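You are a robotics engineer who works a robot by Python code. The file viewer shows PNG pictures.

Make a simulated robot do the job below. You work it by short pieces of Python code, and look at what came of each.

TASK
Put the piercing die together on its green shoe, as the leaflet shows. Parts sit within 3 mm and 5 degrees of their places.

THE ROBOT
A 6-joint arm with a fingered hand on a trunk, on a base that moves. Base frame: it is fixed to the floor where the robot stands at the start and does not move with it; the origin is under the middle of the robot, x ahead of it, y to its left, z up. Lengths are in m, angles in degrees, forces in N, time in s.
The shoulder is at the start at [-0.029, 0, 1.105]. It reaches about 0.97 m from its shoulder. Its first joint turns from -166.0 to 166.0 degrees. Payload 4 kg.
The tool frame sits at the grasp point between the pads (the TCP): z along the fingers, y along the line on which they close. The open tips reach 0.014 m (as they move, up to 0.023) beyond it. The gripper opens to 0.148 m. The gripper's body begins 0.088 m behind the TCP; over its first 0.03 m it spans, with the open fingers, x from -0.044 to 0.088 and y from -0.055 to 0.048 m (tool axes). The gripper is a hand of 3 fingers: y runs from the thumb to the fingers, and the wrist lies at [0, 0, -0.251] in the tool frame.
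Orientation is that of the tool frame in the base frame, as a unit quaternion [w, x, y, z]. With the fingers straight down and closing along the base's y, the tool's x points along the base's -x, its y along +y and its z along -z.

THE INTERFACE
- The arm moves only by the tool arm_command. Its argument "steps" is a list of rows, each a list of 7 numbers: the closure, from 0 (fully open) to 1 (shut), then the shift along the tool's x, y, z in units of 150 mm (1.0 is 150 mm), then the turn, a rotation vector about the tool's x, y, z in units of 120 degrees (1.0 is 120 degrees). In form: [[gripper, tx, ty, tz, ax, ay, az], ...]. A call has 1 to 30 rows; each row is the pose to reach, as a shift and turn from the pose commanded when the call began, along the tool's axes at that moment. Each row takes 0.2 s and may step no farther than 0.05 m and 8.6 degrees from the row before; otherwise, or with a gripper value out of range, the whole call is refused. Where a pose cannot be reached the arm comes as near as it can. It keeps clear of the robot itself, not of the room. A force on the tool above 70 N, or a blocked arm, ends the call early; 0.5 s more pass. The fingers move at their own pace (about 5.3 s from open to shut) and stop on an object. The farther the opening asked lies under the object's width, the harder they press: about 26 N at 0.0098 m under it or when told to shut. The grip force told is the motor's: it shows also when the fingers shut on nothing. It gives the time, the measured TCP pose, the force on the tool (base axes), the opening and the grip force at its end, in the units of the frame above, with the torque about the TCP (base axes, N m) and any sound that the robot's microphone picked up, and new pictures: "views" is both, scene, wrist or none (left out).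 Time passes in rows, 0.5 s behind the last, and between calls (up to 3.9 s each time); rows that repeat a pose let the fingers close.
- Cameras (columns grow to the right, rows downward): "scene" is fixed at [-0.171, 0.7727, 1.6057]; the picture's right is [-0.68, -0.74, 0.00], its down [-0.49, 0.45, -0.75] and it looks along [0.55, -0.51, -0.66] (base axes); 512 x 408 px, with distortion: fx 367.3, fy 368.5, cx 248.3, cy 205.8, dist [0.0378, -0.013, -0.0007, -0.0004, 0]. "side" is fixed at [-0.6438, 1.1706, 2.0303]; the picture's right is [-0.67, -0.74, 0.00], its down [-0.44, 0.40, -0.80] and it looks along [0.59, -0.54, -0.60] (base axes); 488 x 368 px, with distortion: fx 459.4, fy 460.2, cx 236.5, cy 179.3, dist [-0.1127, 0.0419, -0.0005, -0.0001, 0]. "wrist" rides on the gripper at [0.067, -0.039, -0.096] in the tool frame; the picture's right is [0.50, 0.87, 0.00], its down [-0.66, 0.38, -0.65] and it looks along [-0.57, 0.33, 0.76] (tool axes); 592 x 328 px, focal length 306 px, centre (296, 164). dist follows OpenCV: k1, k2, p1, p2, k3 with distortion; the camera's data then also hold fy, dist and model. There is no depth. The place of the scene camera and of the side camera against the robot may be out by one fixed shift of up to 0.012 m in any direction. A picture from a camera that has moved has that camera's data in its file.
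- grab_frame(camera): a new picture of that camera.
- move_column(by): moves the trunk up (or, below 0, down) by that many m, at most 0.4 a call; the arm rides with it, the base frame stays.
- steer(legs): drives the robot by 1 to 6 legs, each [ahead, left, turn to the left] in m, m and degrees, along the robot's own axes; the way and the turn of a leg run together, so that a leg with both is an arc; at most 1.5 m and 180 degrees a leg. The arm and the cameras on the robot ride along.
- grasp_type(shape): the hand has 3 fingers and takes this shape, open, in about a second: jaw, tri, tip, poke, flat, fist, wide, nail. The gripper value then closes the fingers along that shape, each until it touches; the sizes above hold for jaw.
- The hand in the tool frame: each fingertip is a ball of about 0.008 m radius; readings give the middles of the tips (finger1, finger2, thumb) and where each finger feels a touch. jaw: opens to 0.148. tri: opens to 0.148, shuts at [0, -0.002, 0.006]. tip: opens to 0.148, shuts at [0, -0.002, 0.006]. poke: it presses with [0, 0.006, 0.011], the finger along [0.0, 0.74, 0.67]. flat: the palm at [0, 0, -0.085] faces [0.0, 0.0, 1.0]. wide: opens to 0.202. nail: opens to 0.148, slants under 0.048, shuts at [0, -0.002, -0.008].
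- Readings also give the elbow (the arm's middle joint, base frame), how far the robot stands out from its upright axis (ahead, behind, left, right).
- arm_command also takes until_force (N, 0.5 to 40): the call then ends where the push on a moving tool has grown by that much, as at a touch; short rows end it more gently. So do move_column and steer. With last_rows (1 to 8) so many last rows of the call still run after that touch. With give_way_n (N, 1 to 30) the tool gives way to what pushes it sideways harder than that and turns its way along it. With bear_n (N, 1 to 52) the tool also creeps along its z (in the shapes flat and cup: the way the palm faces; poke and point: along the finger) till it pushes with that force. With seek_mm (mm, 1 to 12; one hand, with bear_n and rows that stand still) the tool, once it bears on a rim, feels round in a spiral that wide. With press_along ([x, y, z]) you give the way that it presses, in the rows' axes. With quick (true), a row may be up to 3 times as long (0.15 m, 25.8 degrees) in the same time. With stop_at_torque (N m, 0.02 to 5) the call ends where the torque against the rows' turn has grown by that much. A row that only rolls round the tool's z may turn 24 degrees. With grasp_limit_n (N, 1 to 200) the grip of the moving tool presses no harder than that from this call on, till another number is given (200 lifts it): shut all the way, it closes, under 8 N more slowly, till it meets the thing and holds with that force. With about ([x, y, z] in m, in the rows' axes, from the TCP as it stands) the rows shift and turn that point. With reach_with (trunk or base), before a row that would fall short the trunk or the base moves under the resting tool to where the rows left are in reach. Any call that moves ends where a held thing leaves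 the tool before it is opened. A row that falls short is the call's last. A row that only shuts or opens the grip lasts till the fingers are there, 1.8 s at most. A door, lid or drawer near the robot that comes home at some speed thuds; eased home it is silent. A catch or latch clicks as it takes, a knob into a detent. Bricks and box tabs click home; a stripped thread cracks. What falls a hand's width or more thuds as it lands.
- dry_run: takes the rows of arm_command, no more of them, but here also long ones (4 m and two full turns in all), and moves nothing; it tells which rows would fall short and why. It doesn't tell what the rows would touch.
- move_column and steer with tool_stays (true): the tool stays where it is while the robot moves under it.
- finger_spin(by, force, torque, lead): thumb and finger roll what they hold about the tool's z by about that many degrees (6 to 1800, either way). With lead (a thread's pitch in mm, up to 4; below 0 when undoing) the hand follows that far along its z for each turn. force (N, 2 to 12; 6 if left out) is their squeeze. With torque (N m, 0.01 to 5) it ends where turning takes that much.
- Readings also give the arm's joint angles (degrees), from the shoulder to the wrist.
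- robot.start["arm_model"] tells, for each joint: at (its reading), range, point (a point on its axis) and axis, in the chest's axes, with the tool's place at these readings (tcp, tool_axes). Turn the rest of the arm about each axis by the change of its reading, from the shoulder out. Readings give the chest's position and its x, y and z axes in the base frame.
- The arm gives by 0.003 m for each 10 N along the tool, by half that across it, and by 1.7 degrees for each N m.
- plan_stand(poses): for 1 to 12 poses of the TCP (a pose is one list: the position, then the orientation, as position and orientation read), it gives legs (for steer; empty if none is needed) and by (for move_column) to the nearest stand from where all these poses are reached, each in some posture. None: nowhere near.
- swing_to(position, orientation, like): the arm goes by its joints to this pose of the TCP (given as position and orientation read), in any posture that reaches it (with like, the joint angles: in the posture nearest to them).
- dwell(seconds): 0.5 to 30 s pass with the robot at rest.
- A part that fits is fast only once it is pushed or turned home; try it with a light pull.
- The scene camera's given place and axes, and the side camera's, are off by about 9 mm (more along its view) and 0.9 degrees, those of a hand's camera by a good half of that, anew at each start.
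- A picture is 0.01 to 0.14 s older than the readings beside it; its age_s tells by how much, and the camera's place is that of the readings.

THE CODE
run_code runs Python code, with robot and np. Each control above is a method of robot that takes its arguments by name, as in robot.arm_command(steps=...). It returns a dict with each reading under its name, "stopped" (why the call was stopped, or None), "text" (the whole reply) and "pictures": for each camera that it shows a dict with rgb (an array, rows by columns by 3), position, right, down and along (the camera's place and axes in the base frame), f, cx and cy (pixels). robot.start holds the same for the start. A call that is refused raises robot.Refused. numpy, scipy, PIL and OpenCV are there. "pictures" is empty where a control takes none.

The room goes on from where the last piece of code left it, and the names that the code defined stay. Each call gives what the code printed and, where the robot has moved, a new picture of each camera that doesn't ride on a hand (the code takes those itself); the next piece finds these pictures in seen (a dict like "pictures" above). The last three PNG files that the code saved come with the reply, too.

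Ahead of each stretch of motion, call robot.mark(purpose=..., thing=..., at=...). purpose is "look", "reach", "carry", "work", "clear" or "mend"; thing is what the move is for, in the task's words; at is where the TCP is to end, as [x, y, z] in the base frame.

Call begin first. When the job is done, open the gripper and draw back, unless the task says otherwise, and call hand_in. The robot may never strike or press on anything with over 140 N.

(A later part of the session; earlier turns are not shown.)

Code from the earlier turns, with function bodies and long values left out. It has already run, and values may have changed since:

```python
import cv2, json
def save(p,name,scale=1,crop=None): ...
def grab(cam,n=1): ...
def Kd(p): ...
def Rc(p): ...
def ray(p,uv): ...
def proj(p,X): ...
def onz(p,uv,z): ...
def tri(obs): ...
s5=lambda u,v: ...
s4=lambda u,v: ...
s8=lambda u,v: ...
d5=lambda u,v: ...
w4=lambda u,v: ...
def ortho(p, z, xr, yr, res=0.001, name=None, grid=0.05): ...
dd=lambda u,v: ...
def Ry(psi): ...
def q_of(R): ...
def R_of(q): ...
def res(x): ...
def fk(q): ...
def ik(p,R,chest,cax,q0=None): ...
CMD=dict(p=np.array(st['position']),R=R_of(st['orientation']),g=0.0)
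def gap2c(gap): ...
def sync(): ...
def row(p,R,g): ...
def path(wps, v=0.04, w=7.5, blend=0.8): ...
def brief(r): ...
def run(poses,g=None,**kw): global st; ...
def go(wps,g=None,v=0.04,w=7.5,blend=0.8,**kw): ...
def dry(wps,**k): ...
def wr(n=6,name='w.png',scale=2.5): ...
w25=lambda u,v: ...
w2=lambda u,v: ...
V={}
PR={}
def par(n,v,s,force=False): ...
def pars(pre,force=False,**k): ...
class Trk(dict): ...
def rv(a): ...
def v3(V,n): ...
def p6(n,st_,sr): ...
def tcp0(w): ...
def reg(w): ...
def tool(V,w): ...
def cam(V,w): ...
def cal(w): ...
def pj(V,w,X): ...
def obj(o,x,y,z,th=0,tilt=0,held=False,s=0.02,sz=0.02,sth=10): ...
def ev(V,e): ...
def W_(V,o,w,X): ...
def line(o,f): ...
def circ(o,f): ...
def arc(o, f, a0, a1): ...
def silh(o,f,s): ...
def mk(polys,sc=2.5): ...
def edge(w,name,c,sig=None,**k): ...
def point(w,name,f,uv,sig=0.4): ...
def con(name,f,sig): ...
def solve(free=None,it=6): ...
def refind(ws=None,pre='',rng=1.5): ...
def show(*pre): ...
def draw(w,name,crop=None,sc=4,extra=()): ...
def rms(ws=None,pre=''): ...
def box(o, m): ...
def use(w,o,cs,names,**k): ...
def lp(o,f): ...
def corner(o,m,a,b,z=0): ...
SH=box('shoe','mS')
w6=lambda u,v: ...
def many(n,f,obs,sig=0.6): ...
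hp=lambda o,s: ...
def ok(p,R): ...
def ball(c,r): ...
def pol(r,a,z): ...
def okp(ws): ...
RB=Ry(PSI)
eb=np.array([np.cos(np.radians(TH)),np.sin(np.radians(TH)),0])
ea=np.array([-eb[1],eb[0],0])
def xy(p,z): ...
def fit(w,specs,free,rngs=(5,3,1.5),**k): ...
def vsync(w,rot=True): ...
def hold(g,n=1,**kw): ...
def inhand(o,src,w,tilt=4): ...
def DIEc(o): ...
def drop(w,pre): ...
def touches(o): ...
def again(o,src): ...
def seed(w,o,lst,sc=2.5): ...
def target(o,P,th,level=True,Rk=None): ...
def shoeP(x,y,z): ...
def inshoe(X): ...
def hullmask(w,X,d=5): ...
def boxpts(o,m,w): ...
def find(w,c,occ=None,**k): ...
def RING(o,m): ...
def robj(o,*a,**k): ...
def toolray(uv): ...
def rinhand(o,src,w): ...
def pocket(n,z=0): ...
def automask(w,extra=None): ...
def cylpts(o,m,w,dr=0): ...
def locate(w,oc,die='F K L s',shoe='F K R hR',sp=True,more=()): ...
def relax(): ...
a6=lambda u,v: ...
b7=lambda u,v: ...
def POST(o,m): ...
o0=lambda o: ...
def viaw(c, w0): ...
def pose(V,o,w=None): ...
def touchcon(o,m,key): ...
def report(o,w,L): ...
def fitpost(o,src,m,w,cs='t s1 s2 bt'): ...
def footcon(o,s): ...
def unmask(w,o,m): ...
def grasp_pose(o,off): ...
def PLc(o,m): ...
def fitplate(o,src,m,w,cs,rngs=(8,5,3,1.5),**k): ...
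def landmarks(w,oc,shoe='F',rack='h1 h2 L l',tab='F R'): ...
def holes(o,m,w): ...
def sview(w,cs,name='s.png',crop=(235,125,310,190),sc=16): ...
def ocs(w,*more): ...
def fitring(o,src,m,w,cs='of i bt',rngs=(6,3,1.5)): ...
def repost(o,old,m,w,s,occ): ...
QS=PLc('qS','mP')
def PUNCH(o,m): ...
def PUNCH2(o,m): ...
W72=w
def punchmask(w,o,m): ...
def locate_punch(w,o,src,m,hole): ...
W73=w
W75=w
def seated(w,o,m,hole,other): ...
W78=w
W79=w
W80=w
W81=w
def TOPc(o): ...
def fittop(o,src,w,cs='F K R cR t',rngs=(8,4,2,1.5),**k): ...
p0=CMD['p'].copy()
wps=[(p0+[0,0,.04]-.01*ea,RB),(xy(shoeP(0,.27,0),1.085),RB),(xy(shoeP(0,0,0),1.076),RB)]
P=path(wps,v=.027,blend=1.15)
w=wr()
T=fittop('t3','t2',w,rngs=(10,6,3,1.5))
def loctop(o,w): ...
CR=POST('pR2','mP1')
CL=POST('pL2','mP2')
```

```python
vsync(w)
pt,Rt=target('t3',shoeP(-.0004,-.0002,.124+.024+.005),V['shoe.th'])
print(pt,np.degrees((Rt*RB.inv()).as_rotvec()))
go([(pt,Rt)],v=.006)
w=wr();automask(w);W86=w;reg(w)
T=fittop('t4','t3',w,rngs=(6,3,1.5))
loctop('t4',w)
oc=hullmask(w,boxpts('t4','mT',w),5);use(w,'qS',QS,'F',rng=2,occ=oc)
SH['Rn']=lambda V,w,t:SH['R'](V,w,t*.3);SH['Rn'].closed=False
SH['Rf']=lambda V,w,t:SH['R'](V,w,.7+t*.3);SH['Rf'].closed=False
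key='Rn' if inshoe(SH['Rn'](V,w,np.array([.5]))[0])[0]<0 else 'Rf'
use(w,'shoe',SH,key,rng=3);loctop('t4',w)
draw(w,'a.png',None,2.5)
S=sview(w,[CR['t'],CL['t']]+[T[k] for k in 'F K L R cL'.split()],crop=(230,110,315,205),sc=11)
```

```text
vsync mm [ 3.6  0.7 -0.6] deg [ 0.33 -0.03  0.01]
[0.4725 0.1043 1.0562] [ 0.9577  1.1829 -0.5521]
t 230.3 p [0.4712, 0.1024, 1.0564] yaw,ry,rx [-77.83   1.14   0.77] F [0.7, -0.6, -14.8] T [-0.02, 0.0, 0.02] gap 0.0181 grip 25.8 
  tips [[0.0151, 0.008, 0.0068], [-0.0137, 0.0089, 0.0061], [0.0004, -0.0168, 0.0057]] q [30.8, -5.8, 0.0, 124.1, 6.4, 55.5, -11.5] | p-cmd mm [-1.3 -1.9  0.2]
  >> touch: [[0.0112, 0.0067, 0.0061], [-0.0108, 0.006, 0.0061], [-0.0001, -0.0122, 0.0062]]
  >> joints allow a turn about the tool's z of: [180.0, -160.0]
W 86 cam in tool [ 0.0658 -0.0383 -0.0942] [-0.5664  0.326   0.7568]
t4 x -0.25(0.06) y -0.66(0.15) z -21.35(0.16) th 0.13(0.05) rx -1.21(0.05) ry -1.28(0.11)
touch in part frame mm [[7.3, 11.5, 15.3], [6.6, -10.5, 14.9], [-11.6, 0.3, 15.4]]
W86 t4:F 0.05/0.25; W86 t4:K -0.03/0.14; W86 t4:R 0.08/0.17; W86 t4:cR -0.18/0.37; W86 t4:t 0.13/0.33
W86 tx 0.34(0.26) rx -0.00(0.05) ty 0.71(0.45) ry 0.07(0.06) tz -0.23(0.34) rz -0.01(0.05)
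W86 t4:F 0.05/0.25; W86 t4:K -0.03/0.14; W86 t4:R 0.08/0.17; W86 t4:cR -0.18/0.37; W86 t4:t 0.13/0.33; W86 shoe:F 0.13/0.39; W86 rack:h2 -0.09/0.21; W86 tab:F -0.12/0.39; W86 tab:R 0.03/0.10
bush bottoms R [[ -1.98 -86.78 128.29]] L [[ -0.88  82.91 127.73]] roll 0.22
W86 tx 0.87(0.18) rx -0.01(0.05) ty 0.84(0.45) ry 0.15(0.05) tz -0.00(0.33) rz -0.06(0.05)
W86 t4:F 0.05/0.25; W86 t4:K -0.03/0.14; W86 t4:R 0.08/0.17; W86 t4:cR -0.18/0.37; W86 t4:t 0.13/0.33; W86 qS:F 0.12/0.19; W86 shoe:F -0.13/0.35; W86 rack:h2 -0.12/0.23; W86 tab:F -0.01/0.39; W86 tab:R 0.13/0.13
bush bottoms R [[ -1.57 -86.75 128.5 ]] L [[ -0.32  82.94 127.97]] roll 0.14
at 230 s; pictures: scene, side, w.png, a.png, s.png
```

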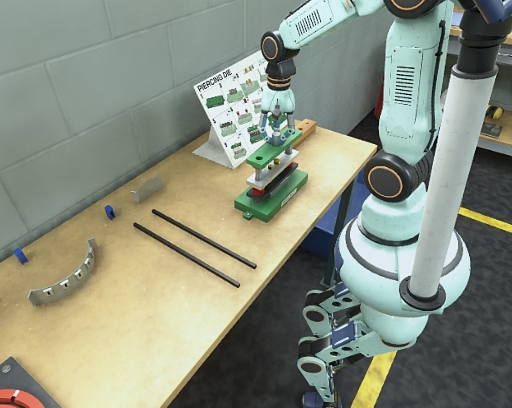

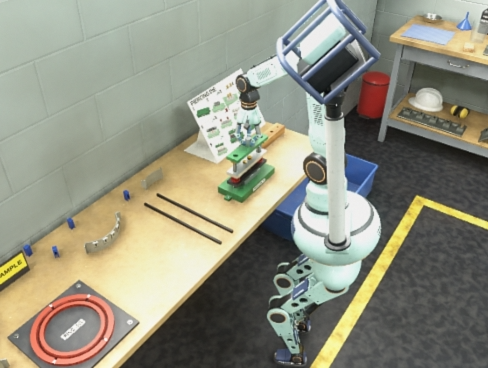

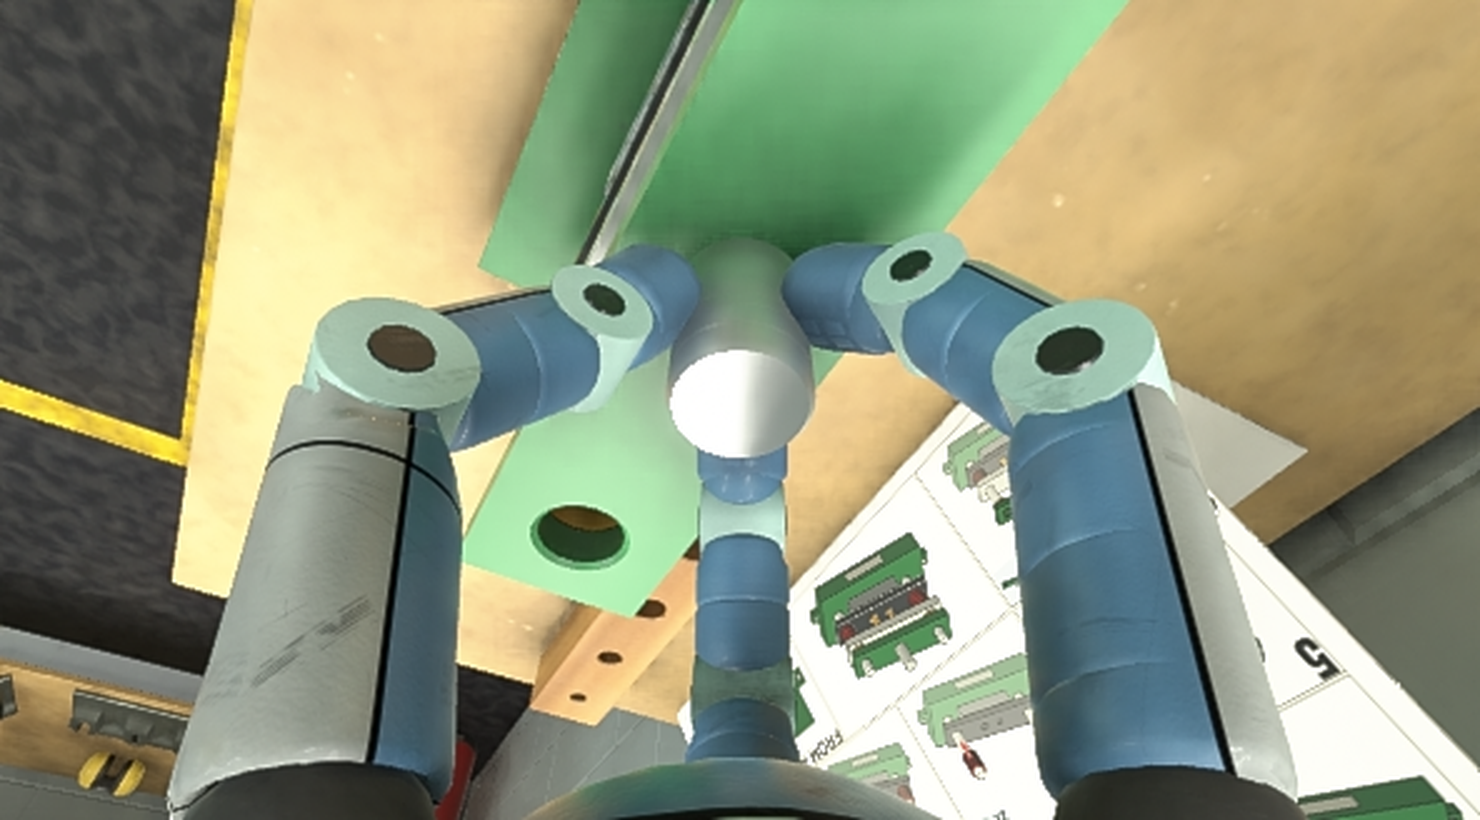

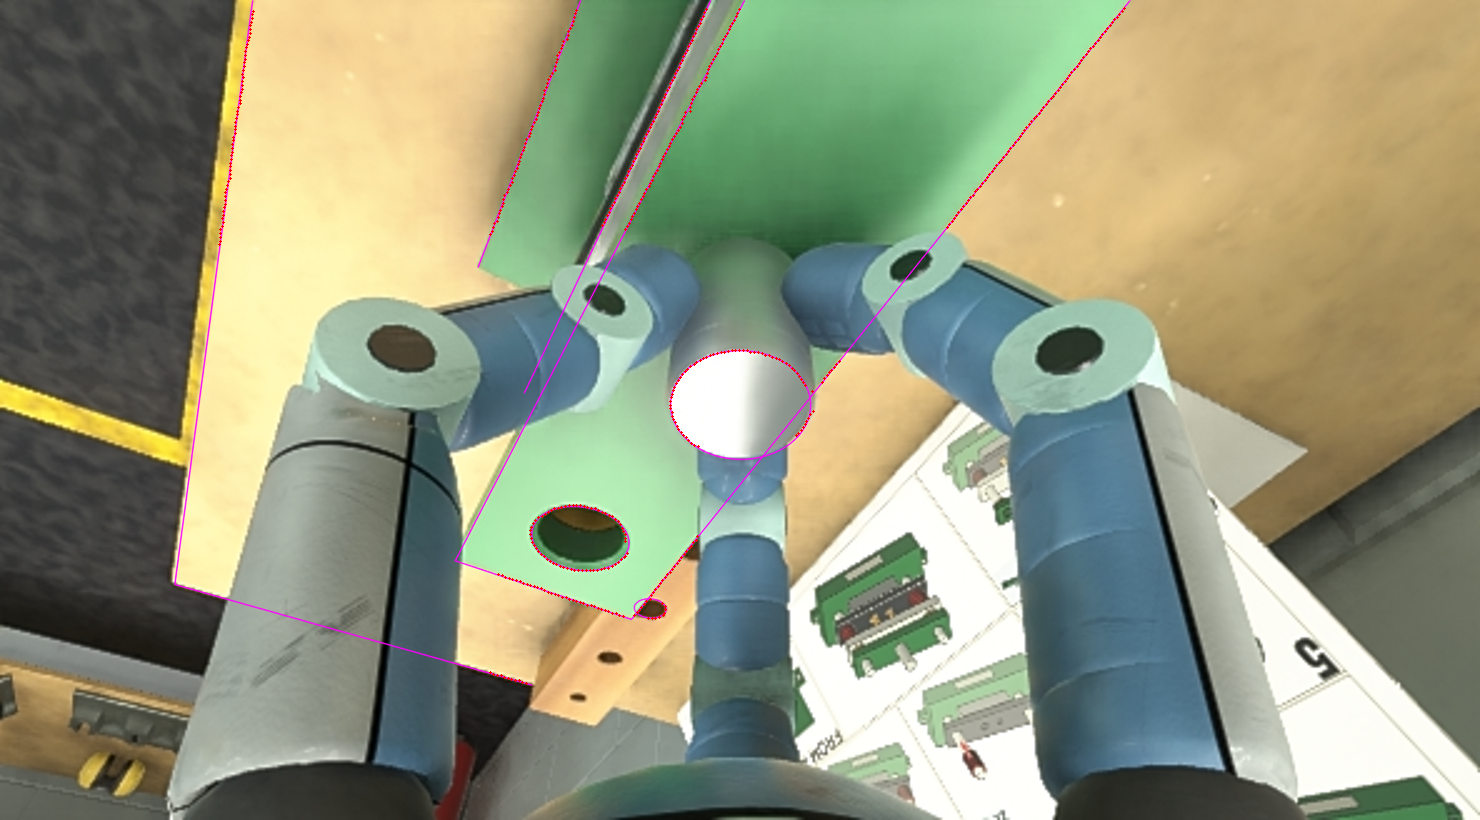

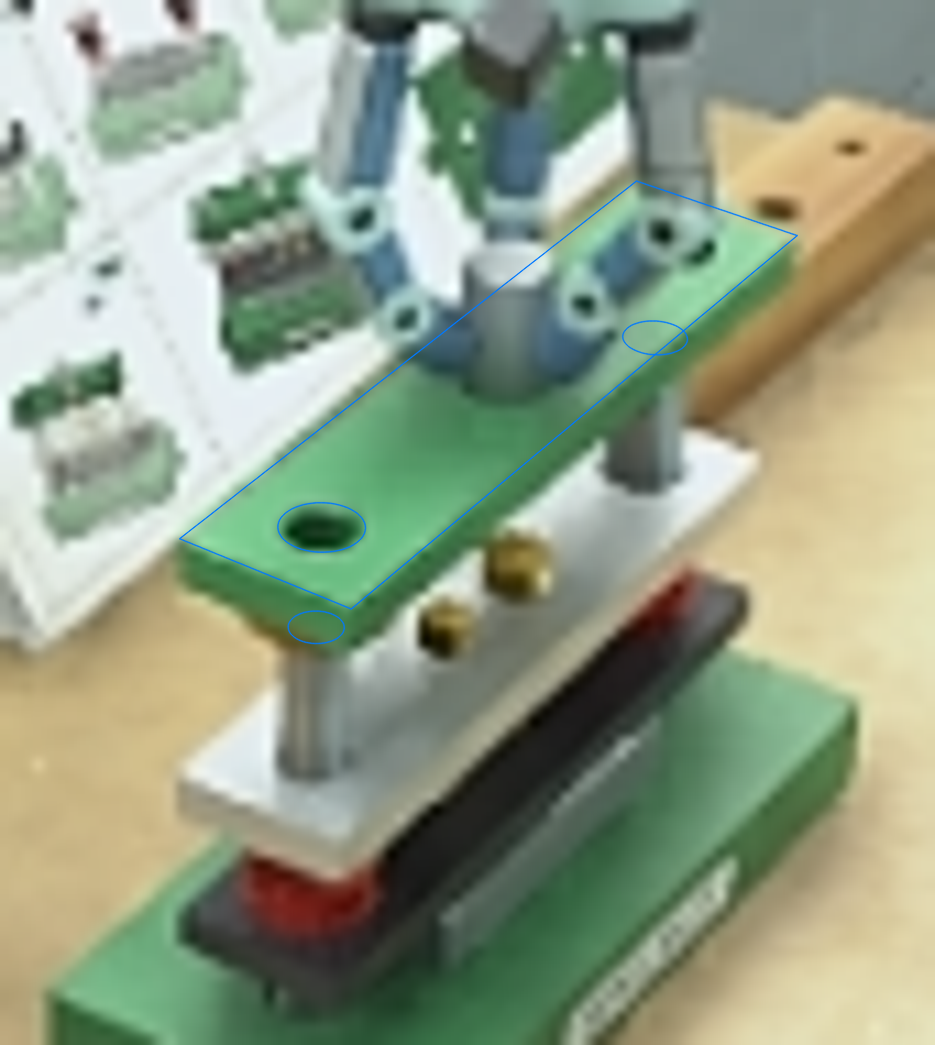

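```python
vsync(w)
p1,Rt=target('t4',shoeP(-.0004,-.0002,.124+.024+.0005),V['shoe.th'])
p2,_=target('t4',shoeP(-.0004,-.0003,.100),V['shoe.th'])
P=path([(p1,Rt)],v=.002,blend=.3);CM=dict(CMD);CMD.update(p=P[-1][0],R=P[-1][1]);P+=path([(p2,Rt)],v=.0045);CMD.update(CM);print(len(P))
run(P,until_force=9)
w=wr();automask(w);W87=w;reg(w)
pm=hullmask(w,np.vstack([circ('pR2',lambda V,z=z:(0,0,z,.011))(V,w,np.linspace(0,1,24)) for z in (0,-.021)]),3)
T=fittop('t5','t4',w,cs='F K R t',rngs=(6,3,1.5),occ=pm)
loctop('t5',w)
draw(w,'a.png',None,2.5)
S=sview(w,[CR['t'],CL['t']]+[T[k] for k in 'F K L R cL'.split()],crop=(230,120,315,215),sc=11)
```

```text
vsync mm [-0.3 -1.4 -0.6] deg [-0.19  0.15  0.05]
16
t 234.3 p [0.4707, 0.1065, 1.0096] yaw,ry,rx [-77.42   1.57   0.97] F [0.0, -0.8, -11.3] T [-0.04, 0.0, -0.03] gap 0.018 grip 25.8 
  tips [[0.0151, 0.008, 0.0068], [-0.0149, 0.0081, 0.0061], [0.0004, -0.0168, 0.0057]] q [29.9, -1.1, 0.0, 127.8, 7.4, 47.5, -12.4] | p-cmd mm [-1.9  2.   6.2]
  >> touch: [[0.0109, 0.006, 0.0053], [-0.0111, 0.0061, 0.006], [-0.0002, -0.0131, 0.0062]]
  >> joints allow a turn about the tool's z of: [180.0, -160.0]
  >> stopped in row 16: the force on the tool changed by as much as was asked; the commanded pose now lies on the row's line, as far along as the tool got
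  stopped: stopped in row 16: the force on the tool changed by as much as was asked; the commanded pose now lies on the row's line, as far along as the tool got
W 87 cam in tool [ 0.0656 -0.0379 -0.093 ] [-0.5648  0.3279  0.7573]
t5 x -2.99(0.07) y 3.99(0.16) z -15.59(0.16) th 0.84(0.07) rx -0.05(0.06) ry -0.26(0.12)
touch in part frame mm [[9.1, 6.8, 10.3], [8.9, -15.2, 9.5], [-10.1, -4.1, 9.4]]
W87 t5:F 0.16/0.33; W87 t5:K 0.00/0.14; W87 t5:R 0.14/0.73; W87 t5:t 0.38/0.75
W87 tx 0.36(0.20) rx 0.01(0.04) ty -0.27(0.36) ry 0.03(0.05) tz -0.29(0.27) rz -0.01(0.05)
W87 t5:F 0.16/0.33; W87 t5:K 0.00/0.14; W87 t5:R 0.14/0.73; W87 t5:t 0.38/0.75; W87 shoe:F 0.00/0.24; W87 rack:h1 0.02/0.23; W87 rack:h2 -0.26/0.42; W87 rack:L 0.30/0.30; W87 tab:F 0.01/0.24; W87 tab:R 0.06/0.12
bush bottoms R [[ -3.01 -78.32  84.47]] L [[-5.36 91.32 88.4 ]] roll -1.07
at 234 s; pictures: scene, side, w.png, a.png, s.png
```

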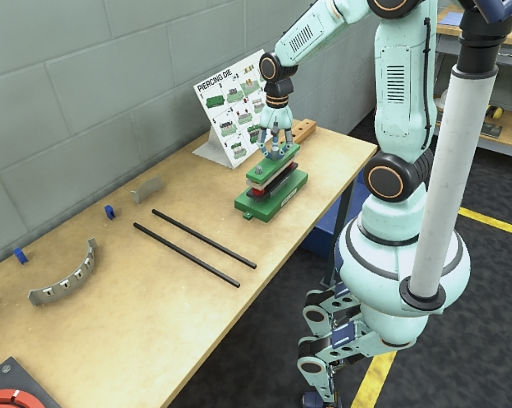

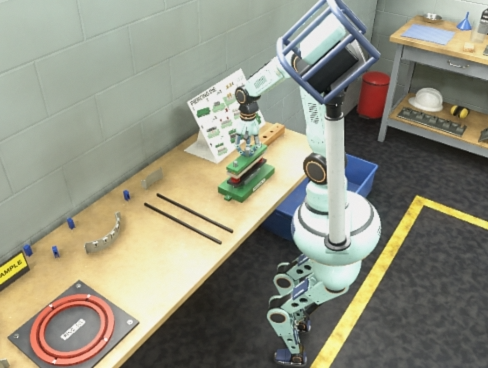

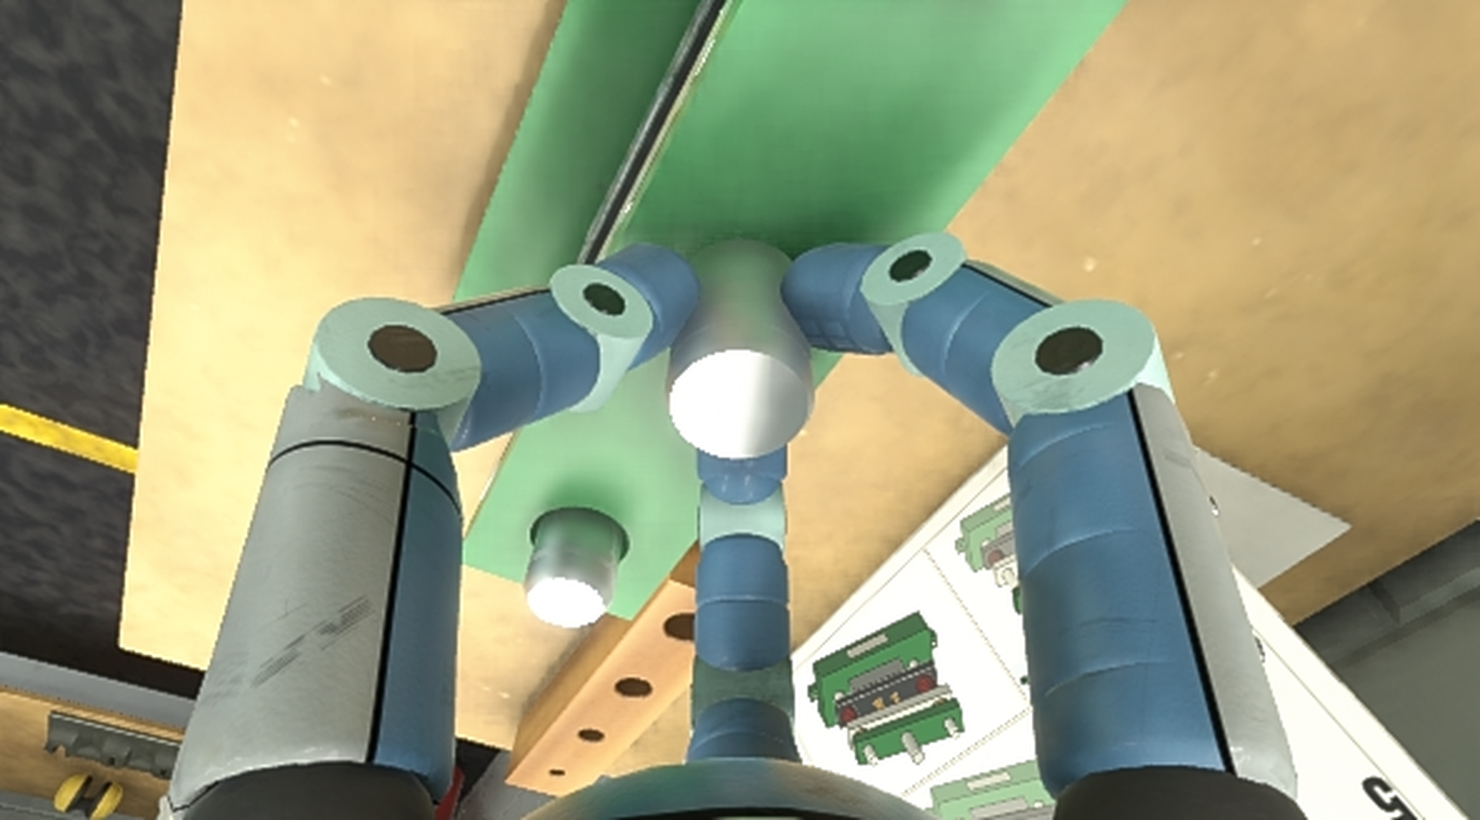

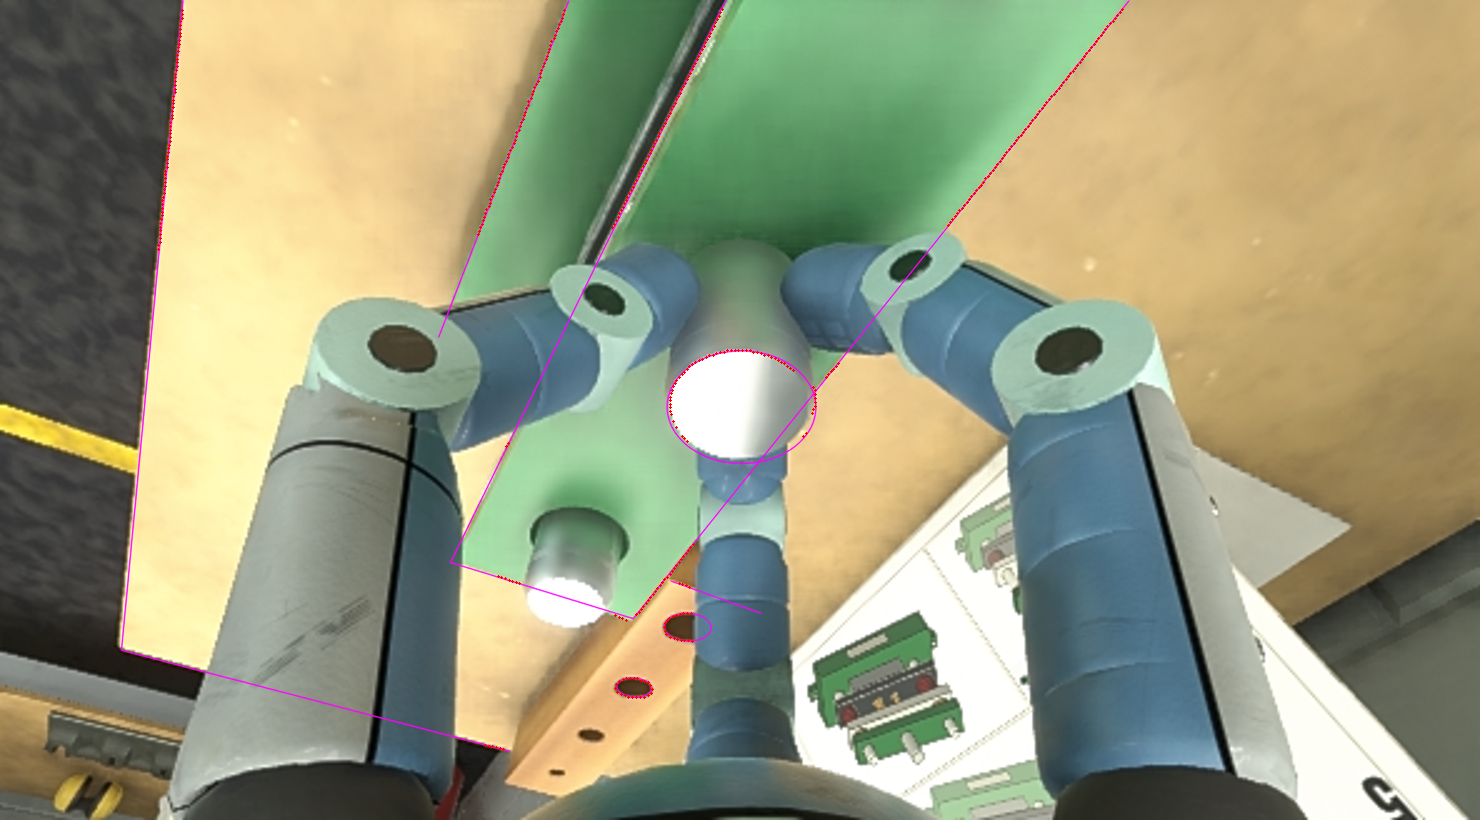

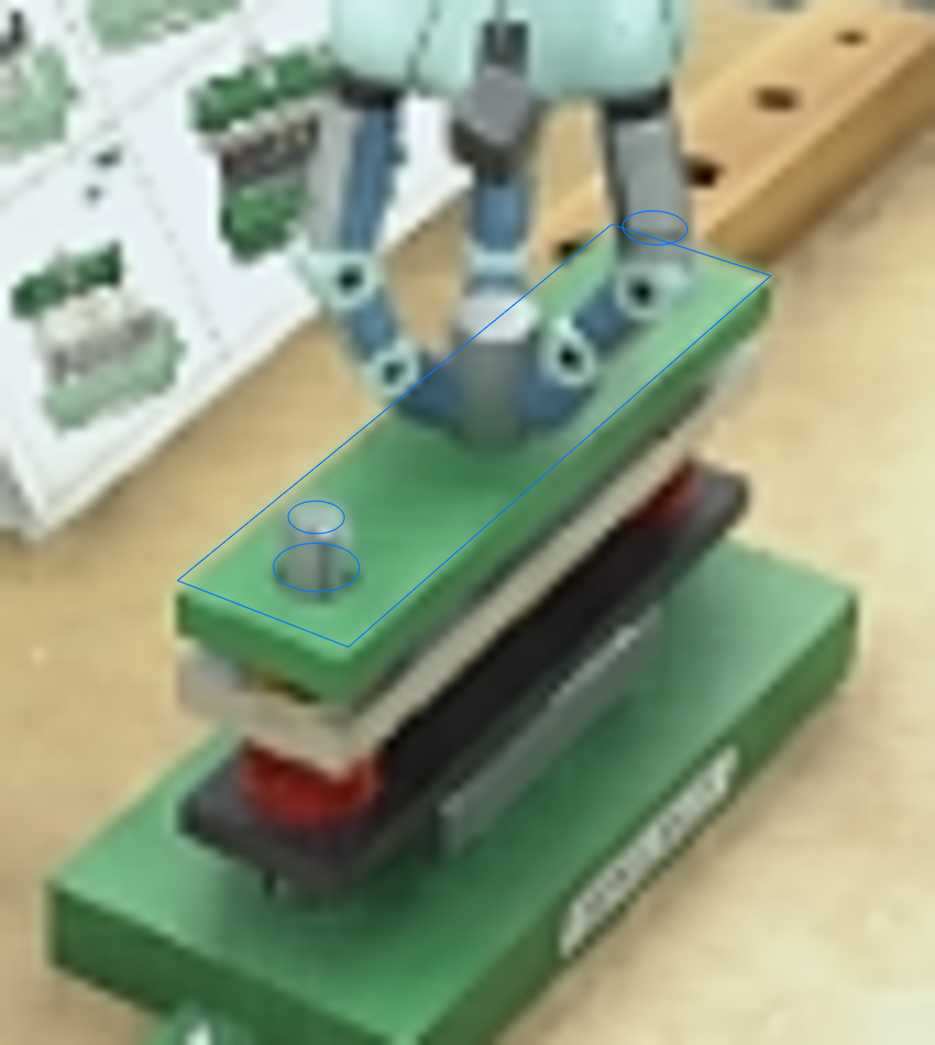

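```python
drop(w,'t5:')
again('t5','t4')
for k in 'xyz': PR['t5.'+k]=(V['t4.'+k],.0005)
T=TOPc('t5');T['cn']=arc('t5',lambda V:(0,-V['mS.p'],0,V['mT.cR']),-90,90)
sm=hullmask(w,np.vstack([circ('t5',lambda V,z=z:(0,0,z,.0125))(V,w,np.linspace(0,1,24)) for z in (0,.0355)]),5)
for r in (2,1.5):
    use(w,'t5',T,'K R',rng=r,occ=sm|cv2.dilate(pm,np.ones((5,5),np.uint8)));use(w,'t5',T,'t cn',rng=r);solve(['t5.'])
show('t5');loctop('t5',w);print(inshoe(pose(V,'t5',w)[0]))
draw(w,'a.png',(170,0,470,270),4,[T['F'],QS['F']])
S=sview(w,[T[k] for k in 'F K L R f l'.split()]+[QS[k] for k in 'F L'.split()],crop=(235,135,305,205),sc=14)
```

```text
t5 x -0.23(0.15) y -0.87(0.25) z -21.35(0.30) th 0.21(0.07) rx -1.34(0.08) ry -1.50(0.12)
W87 tx 0.37(0.20) rx 0.01(0.04) ty -0.27(0.36) ry 0.03(0.05) tz -0.29(0.27) rz -0.01(0.05)
W87 t5:K 0.01/0.12; W87 t5:R -0.05/0.09; W87 t5:t 0.16/0.22; W87 t5:cn -0.11/0.24; W87 shoe:F -0.00/0.24; W87 rack:h1 0.01/0.22; W87 rack:h2 -0.26/0.41; W87 rack:L 0.31/0.32; W87 tab:F 0.00/0.24; W87 tab:R 0.06/0.12
bush bottoms R [[ -0.77 -83.62  80.45]] L [[-1.29 86.08 80.5 ]] roll 0.16
[ -1.1    1.22 104.48]
at 234 s; pictures: a.png, s.png
```

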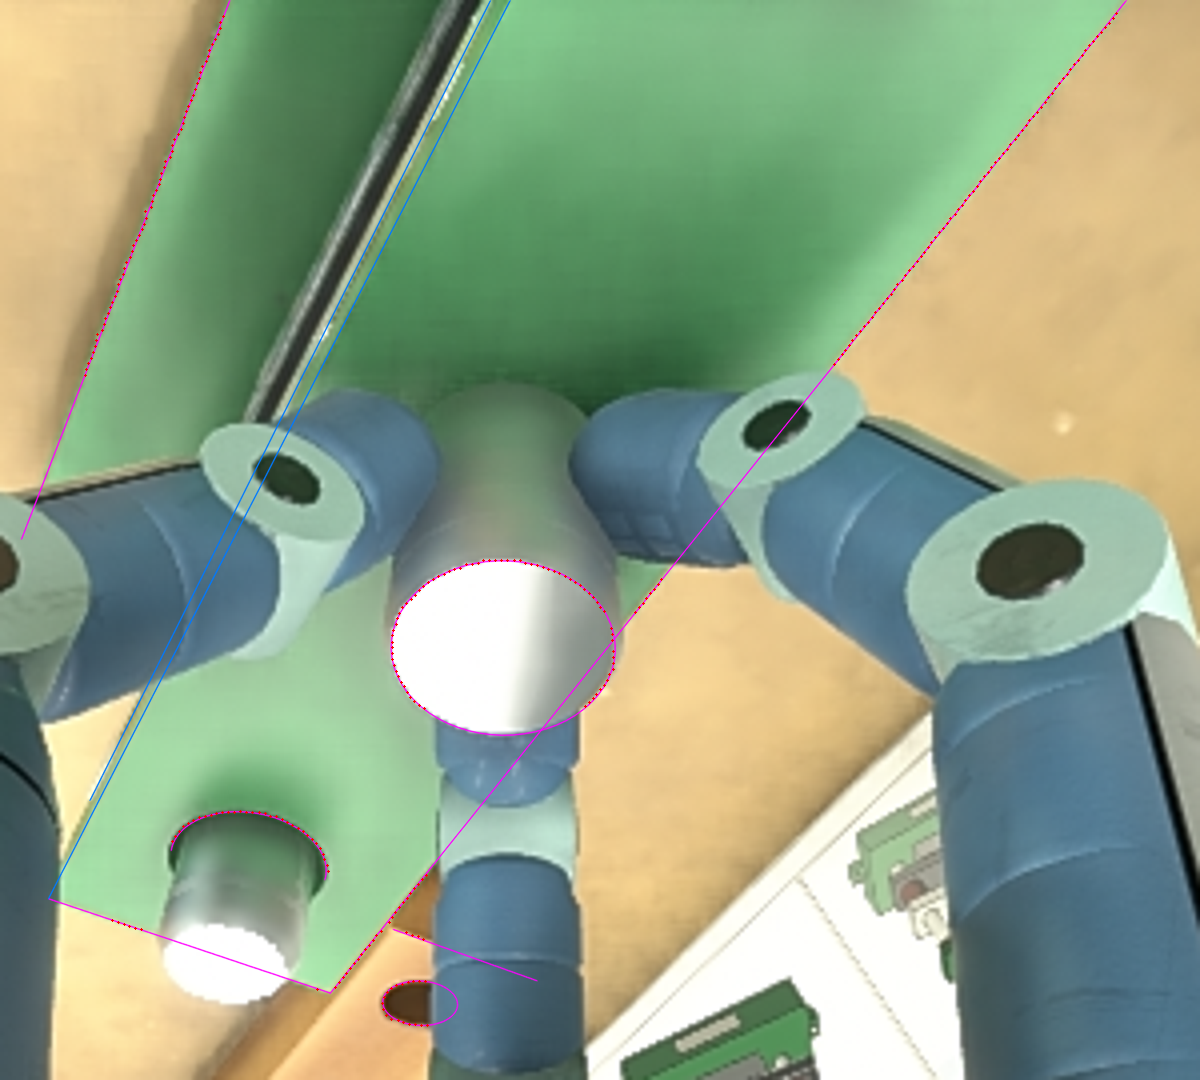

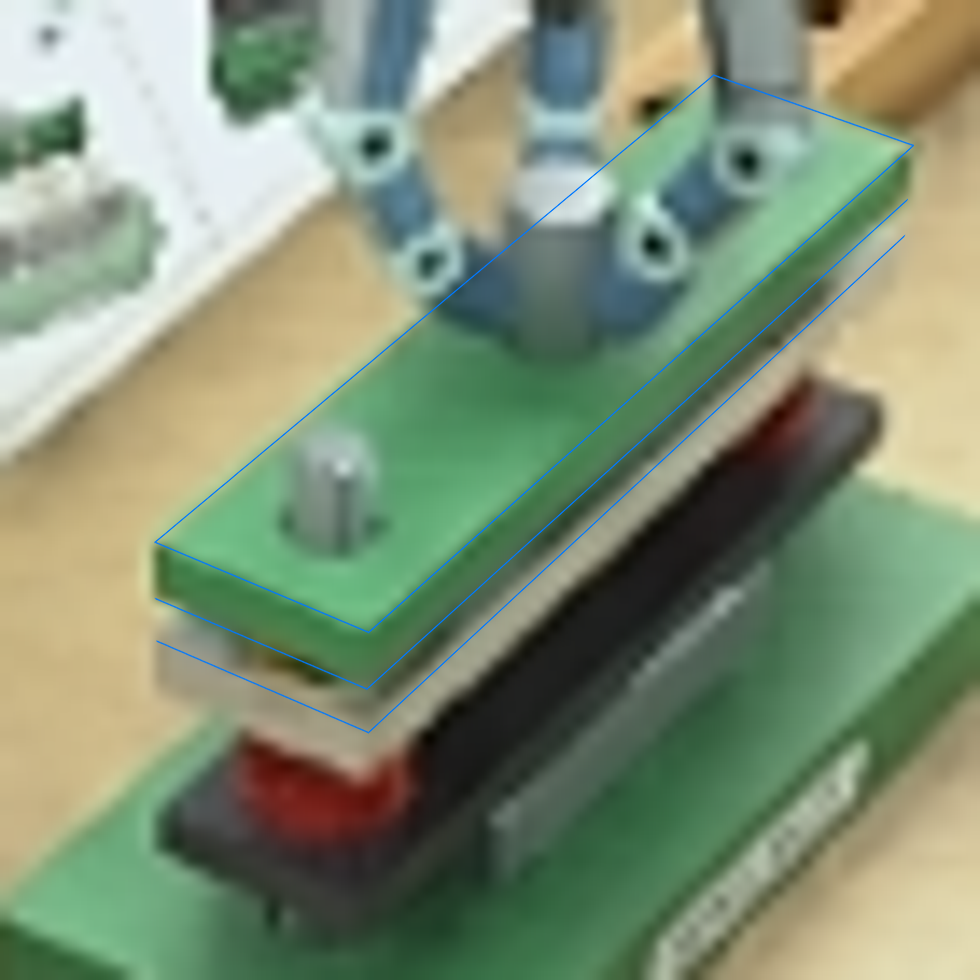

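```python
run([(CMD['p']+.0005*eb-.0008*ea-[0,0,.001],CMD['R'])])
robot.mark(purpose='clear',thing='top plate',at=shoeP(-.06,-.03,.27).tolist())
hold(gap2c(.046))
w=wr();automask(w);W88=w;reg(w)
obj('tS',*shoeP(0,0,.1035),V['shoe.th'],tilt=.5,s=.002,sz=.002,sth=1)
T=TOPc('tS');T['cn']=arc('tS',lambda V:(0,-V['mS.p'],0,V['mT.cR']),-90,90)
loctop('tS',w)
for r in (4,2,1.5):
    sm=hullmask(w,np.vstack([circ('tS',lambda V,z=z:(0,0,z,.0125))(V,w,np.linspace(0,1,24)) for z in (0,.0355)]),5)
    use(w,'tS',T,'K R',rng=r,occ=sm|cv2.dilate(pm,np.ones((5,5),np.uint8)));use(w,'tS',T,'t cn',rng=r);solve(['tS.'])
show('tS');loctop('tS',w);print(inshoe(pose(V,'tS',w)[0]))
draw(w,'a.png',(170,0,470,270),4,[T['F'],QS['F']])
```

```text
t 234.7 p [0.4714, 0.1068, 1.0089] yaw,ry,rx [-77.35   1.57   0.97] F [-1.1, 0.8, -10.1] T [-0.02, 0.01, 0.0] gap 0.018 grip 26.0 
  tips [[0.0151, 0.008, 0.0068], [-0.014, 0.0081, 0.006], [0.0004, -0.0168, 0.0057]] q [30.0, -1.0, 0.0, 127.7, 7.4, 47.6, -12.6] | p-cmd mm [0.  1.  0.3]
  >> touch: [[0.0111, 0.0059, 0.0057], [-0.0113, 0.0061, 0.0052], [-0.0005, -0.0131, 0.0061]]
  >> joints allow a turn about the tool's z of: [180.0, -160.0]
t 236.1 p [0.4705, 0.1055, 1.006] yaw,ry,rx [-77.42   1.59   1.13] F [0.7, 0.3, -0.4] T [0.0, -0.01, 0.02] gap 0.0459 grip 0.1 
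  tips [[0.0264, 0.0163, 0.006], [-0.027, 0.0166, 0.0063], [0.0001, -0.0314, 0.0056]] q [30.2, -0.9, 0.0, 127.9, 7.5, 47.3, -12.8] | p-cmd mm [-0.9 -0.3 -2.6]
  >> mean force: [-0.19, 0.58, -1.04]
  >> joints allow a turn about the tool's z of: [180.0, -160.0]
W 88 cam in tool [ 0.0661 -0.0373 -0.0973] [-0.5662  0.3281  0.7562]
W88 tx 0.32(0.19) rx -0.04(0.04) ty -0.65(0.35) ry -0.00(0.05) tz -0.14(0.26) rz -0.04(0.04)
W88 shoe:F -0.01/0.22; W88 rack:h1 0.11/0.25; W88 rack:h2 -0.02/0.29; W88 rack:L 0.36/0.32; W88 tab:F -0.00/0.23; W88 tab:R 0.13/0.10
bush bottoms R [[ -0.   -84.85  79.5 ]] L [[-0.   84.85 79.5 ]] roll 0.0
tS x 471.70(0.27) y 104.86(0.30) z 986.26(0.44) th 12.77(0.09) rx -0.02(0.10) ry -0.15(0.12)
W88 tx 0.32(0.10) rx -0.04(0.03) ty -0.65(0.11) ry -0.00(0.03) tz -0.15(0.15) rz -0.04(0.03)
W88 tS:K -0.01/0.42; W88 tS:R -0.13/0.13; W88 tS:t 0.11/0.18; W88 tS:cn -0.24/0.25; W88 shoe:F -0.00/0.22; W88 rack:h1 0.13/0.24; W88 rack:h2 -0.00/0.27; W88 rack:L 0.37/0.33; W88 tab:F -0.01/0.23; W88 tab:R 0.12/0.09
bush bottoms R [[ -0.21 -84.37  80.29]] L [[-0.59 85.32 80.13]] roll 0.15
[ -0.46   0.5  104.21]
at 236 s; pictures: scene, side, w.png, a.png
```

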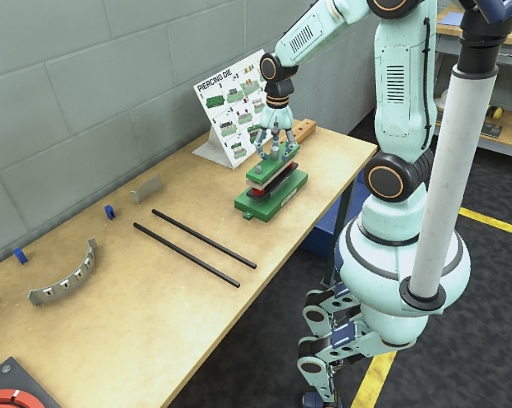

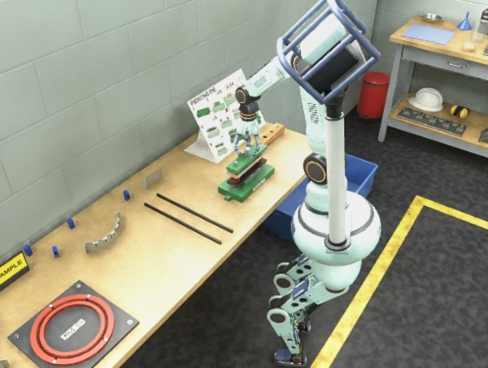

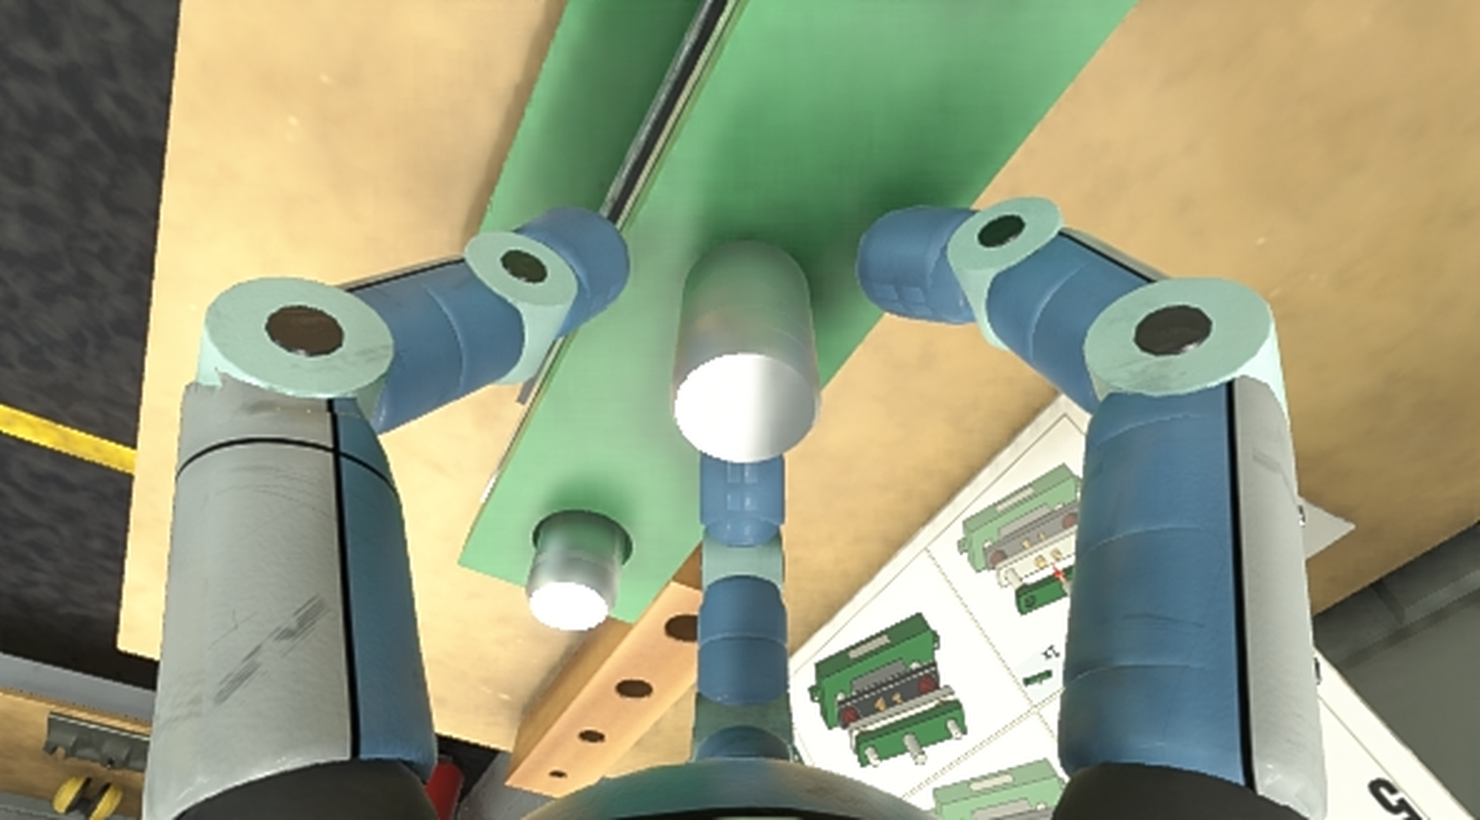

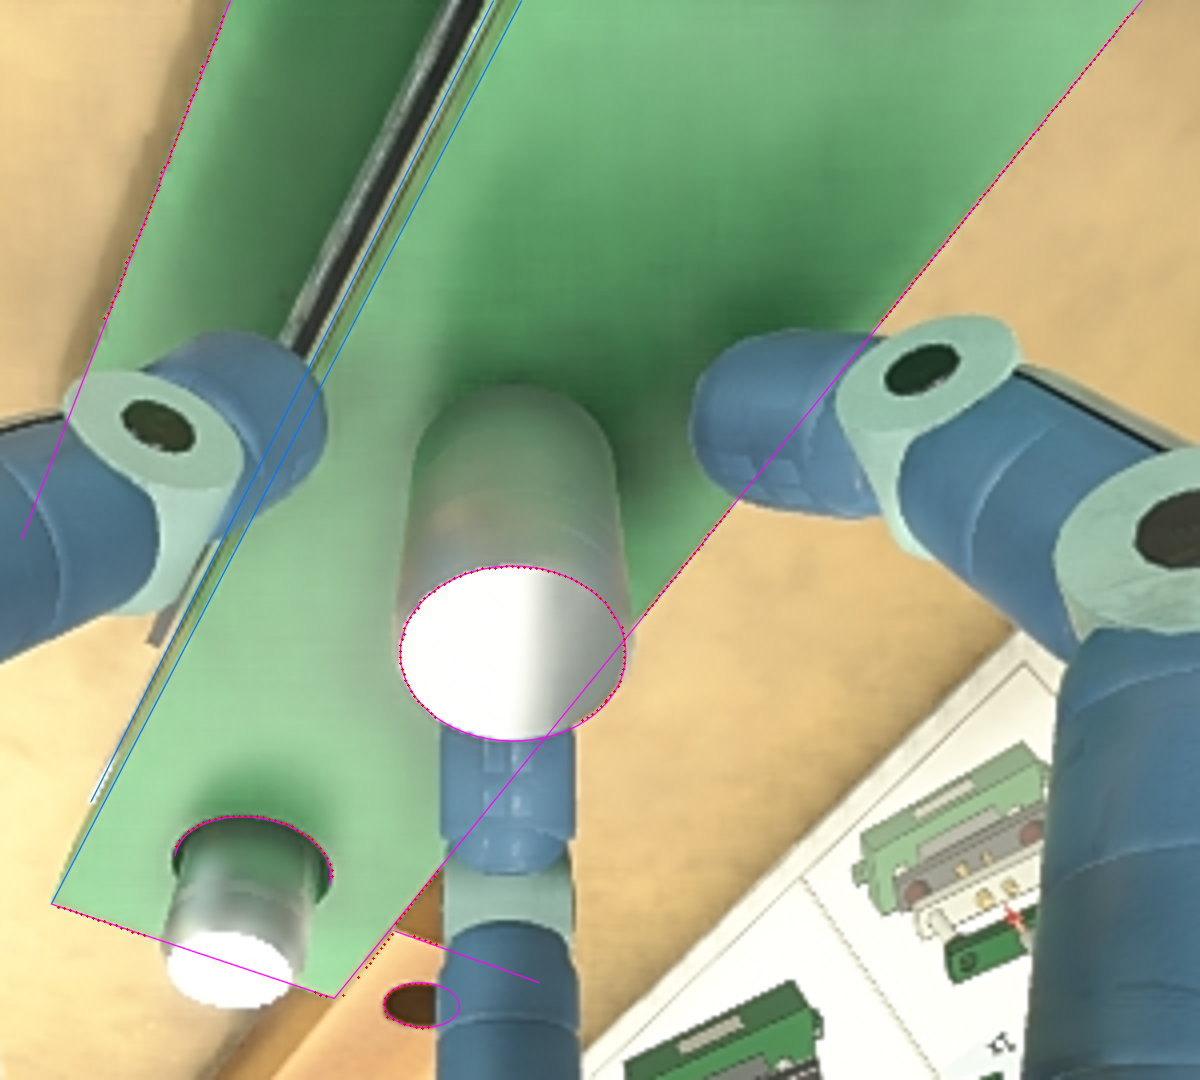

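```python
vsync(w)
p0=CMD['p'].copy();pe=shoeP(-.05,-.03,.28)
wps=[(p0+[0,0,.08],RB),(pe,RB)]
P=path(wps,v=.03,blend=.7);print(okp(P))
robot.mark(purpose='clear',thing='top plate',at=pe.tolist())
run(P,[CMD['g']]*1+[0.0]*(len(P)-1))
w=wr();automask(w);W89=w;reg(w)
S=sview(w,[T[k] for k in 'F K L R t'.split()]+[QS[k] for k in 'F L'.split()]+[SH[k] for k in 'F L'.split()],crop=(230,130,315,225),sc=11)
save(S,'s2.png',11,(230,130,315,225))
```

```text
vsync mm [ 0.3 -1.1 -1.9] deg [0.1  0.03 0.04]
every row is in reach
t 238.1 p [0.431, 0.0655, 1.1608] yaw,ry,rx [-77.34  -0.09  -0.07] F [-0.3, -0.9, 0.6] T [-0.01, -0.01, 0.03] gap 0.1476 grip 0.0 
  tips [[0.0711, 0.0409, 0.006], [-0.0711, 0.0406, 0.0064], [0.0002, -0.0823, 0.0063]] q [39.0, -18.2, 0.0, 118.8, 5.7, 72.7, -18.1] | p-cmd mm [ 1.   1.2 -1.2]
  >> joints allow a turn about the tool's z of: [190.0, -150.0]
W 89 cam in tool [ 0.0674 -0.037  -0.0959] [-0.5647  0.3267  0.7579]
at 238 s; pictures: scene, side, w.png, s.png, s2.png
```

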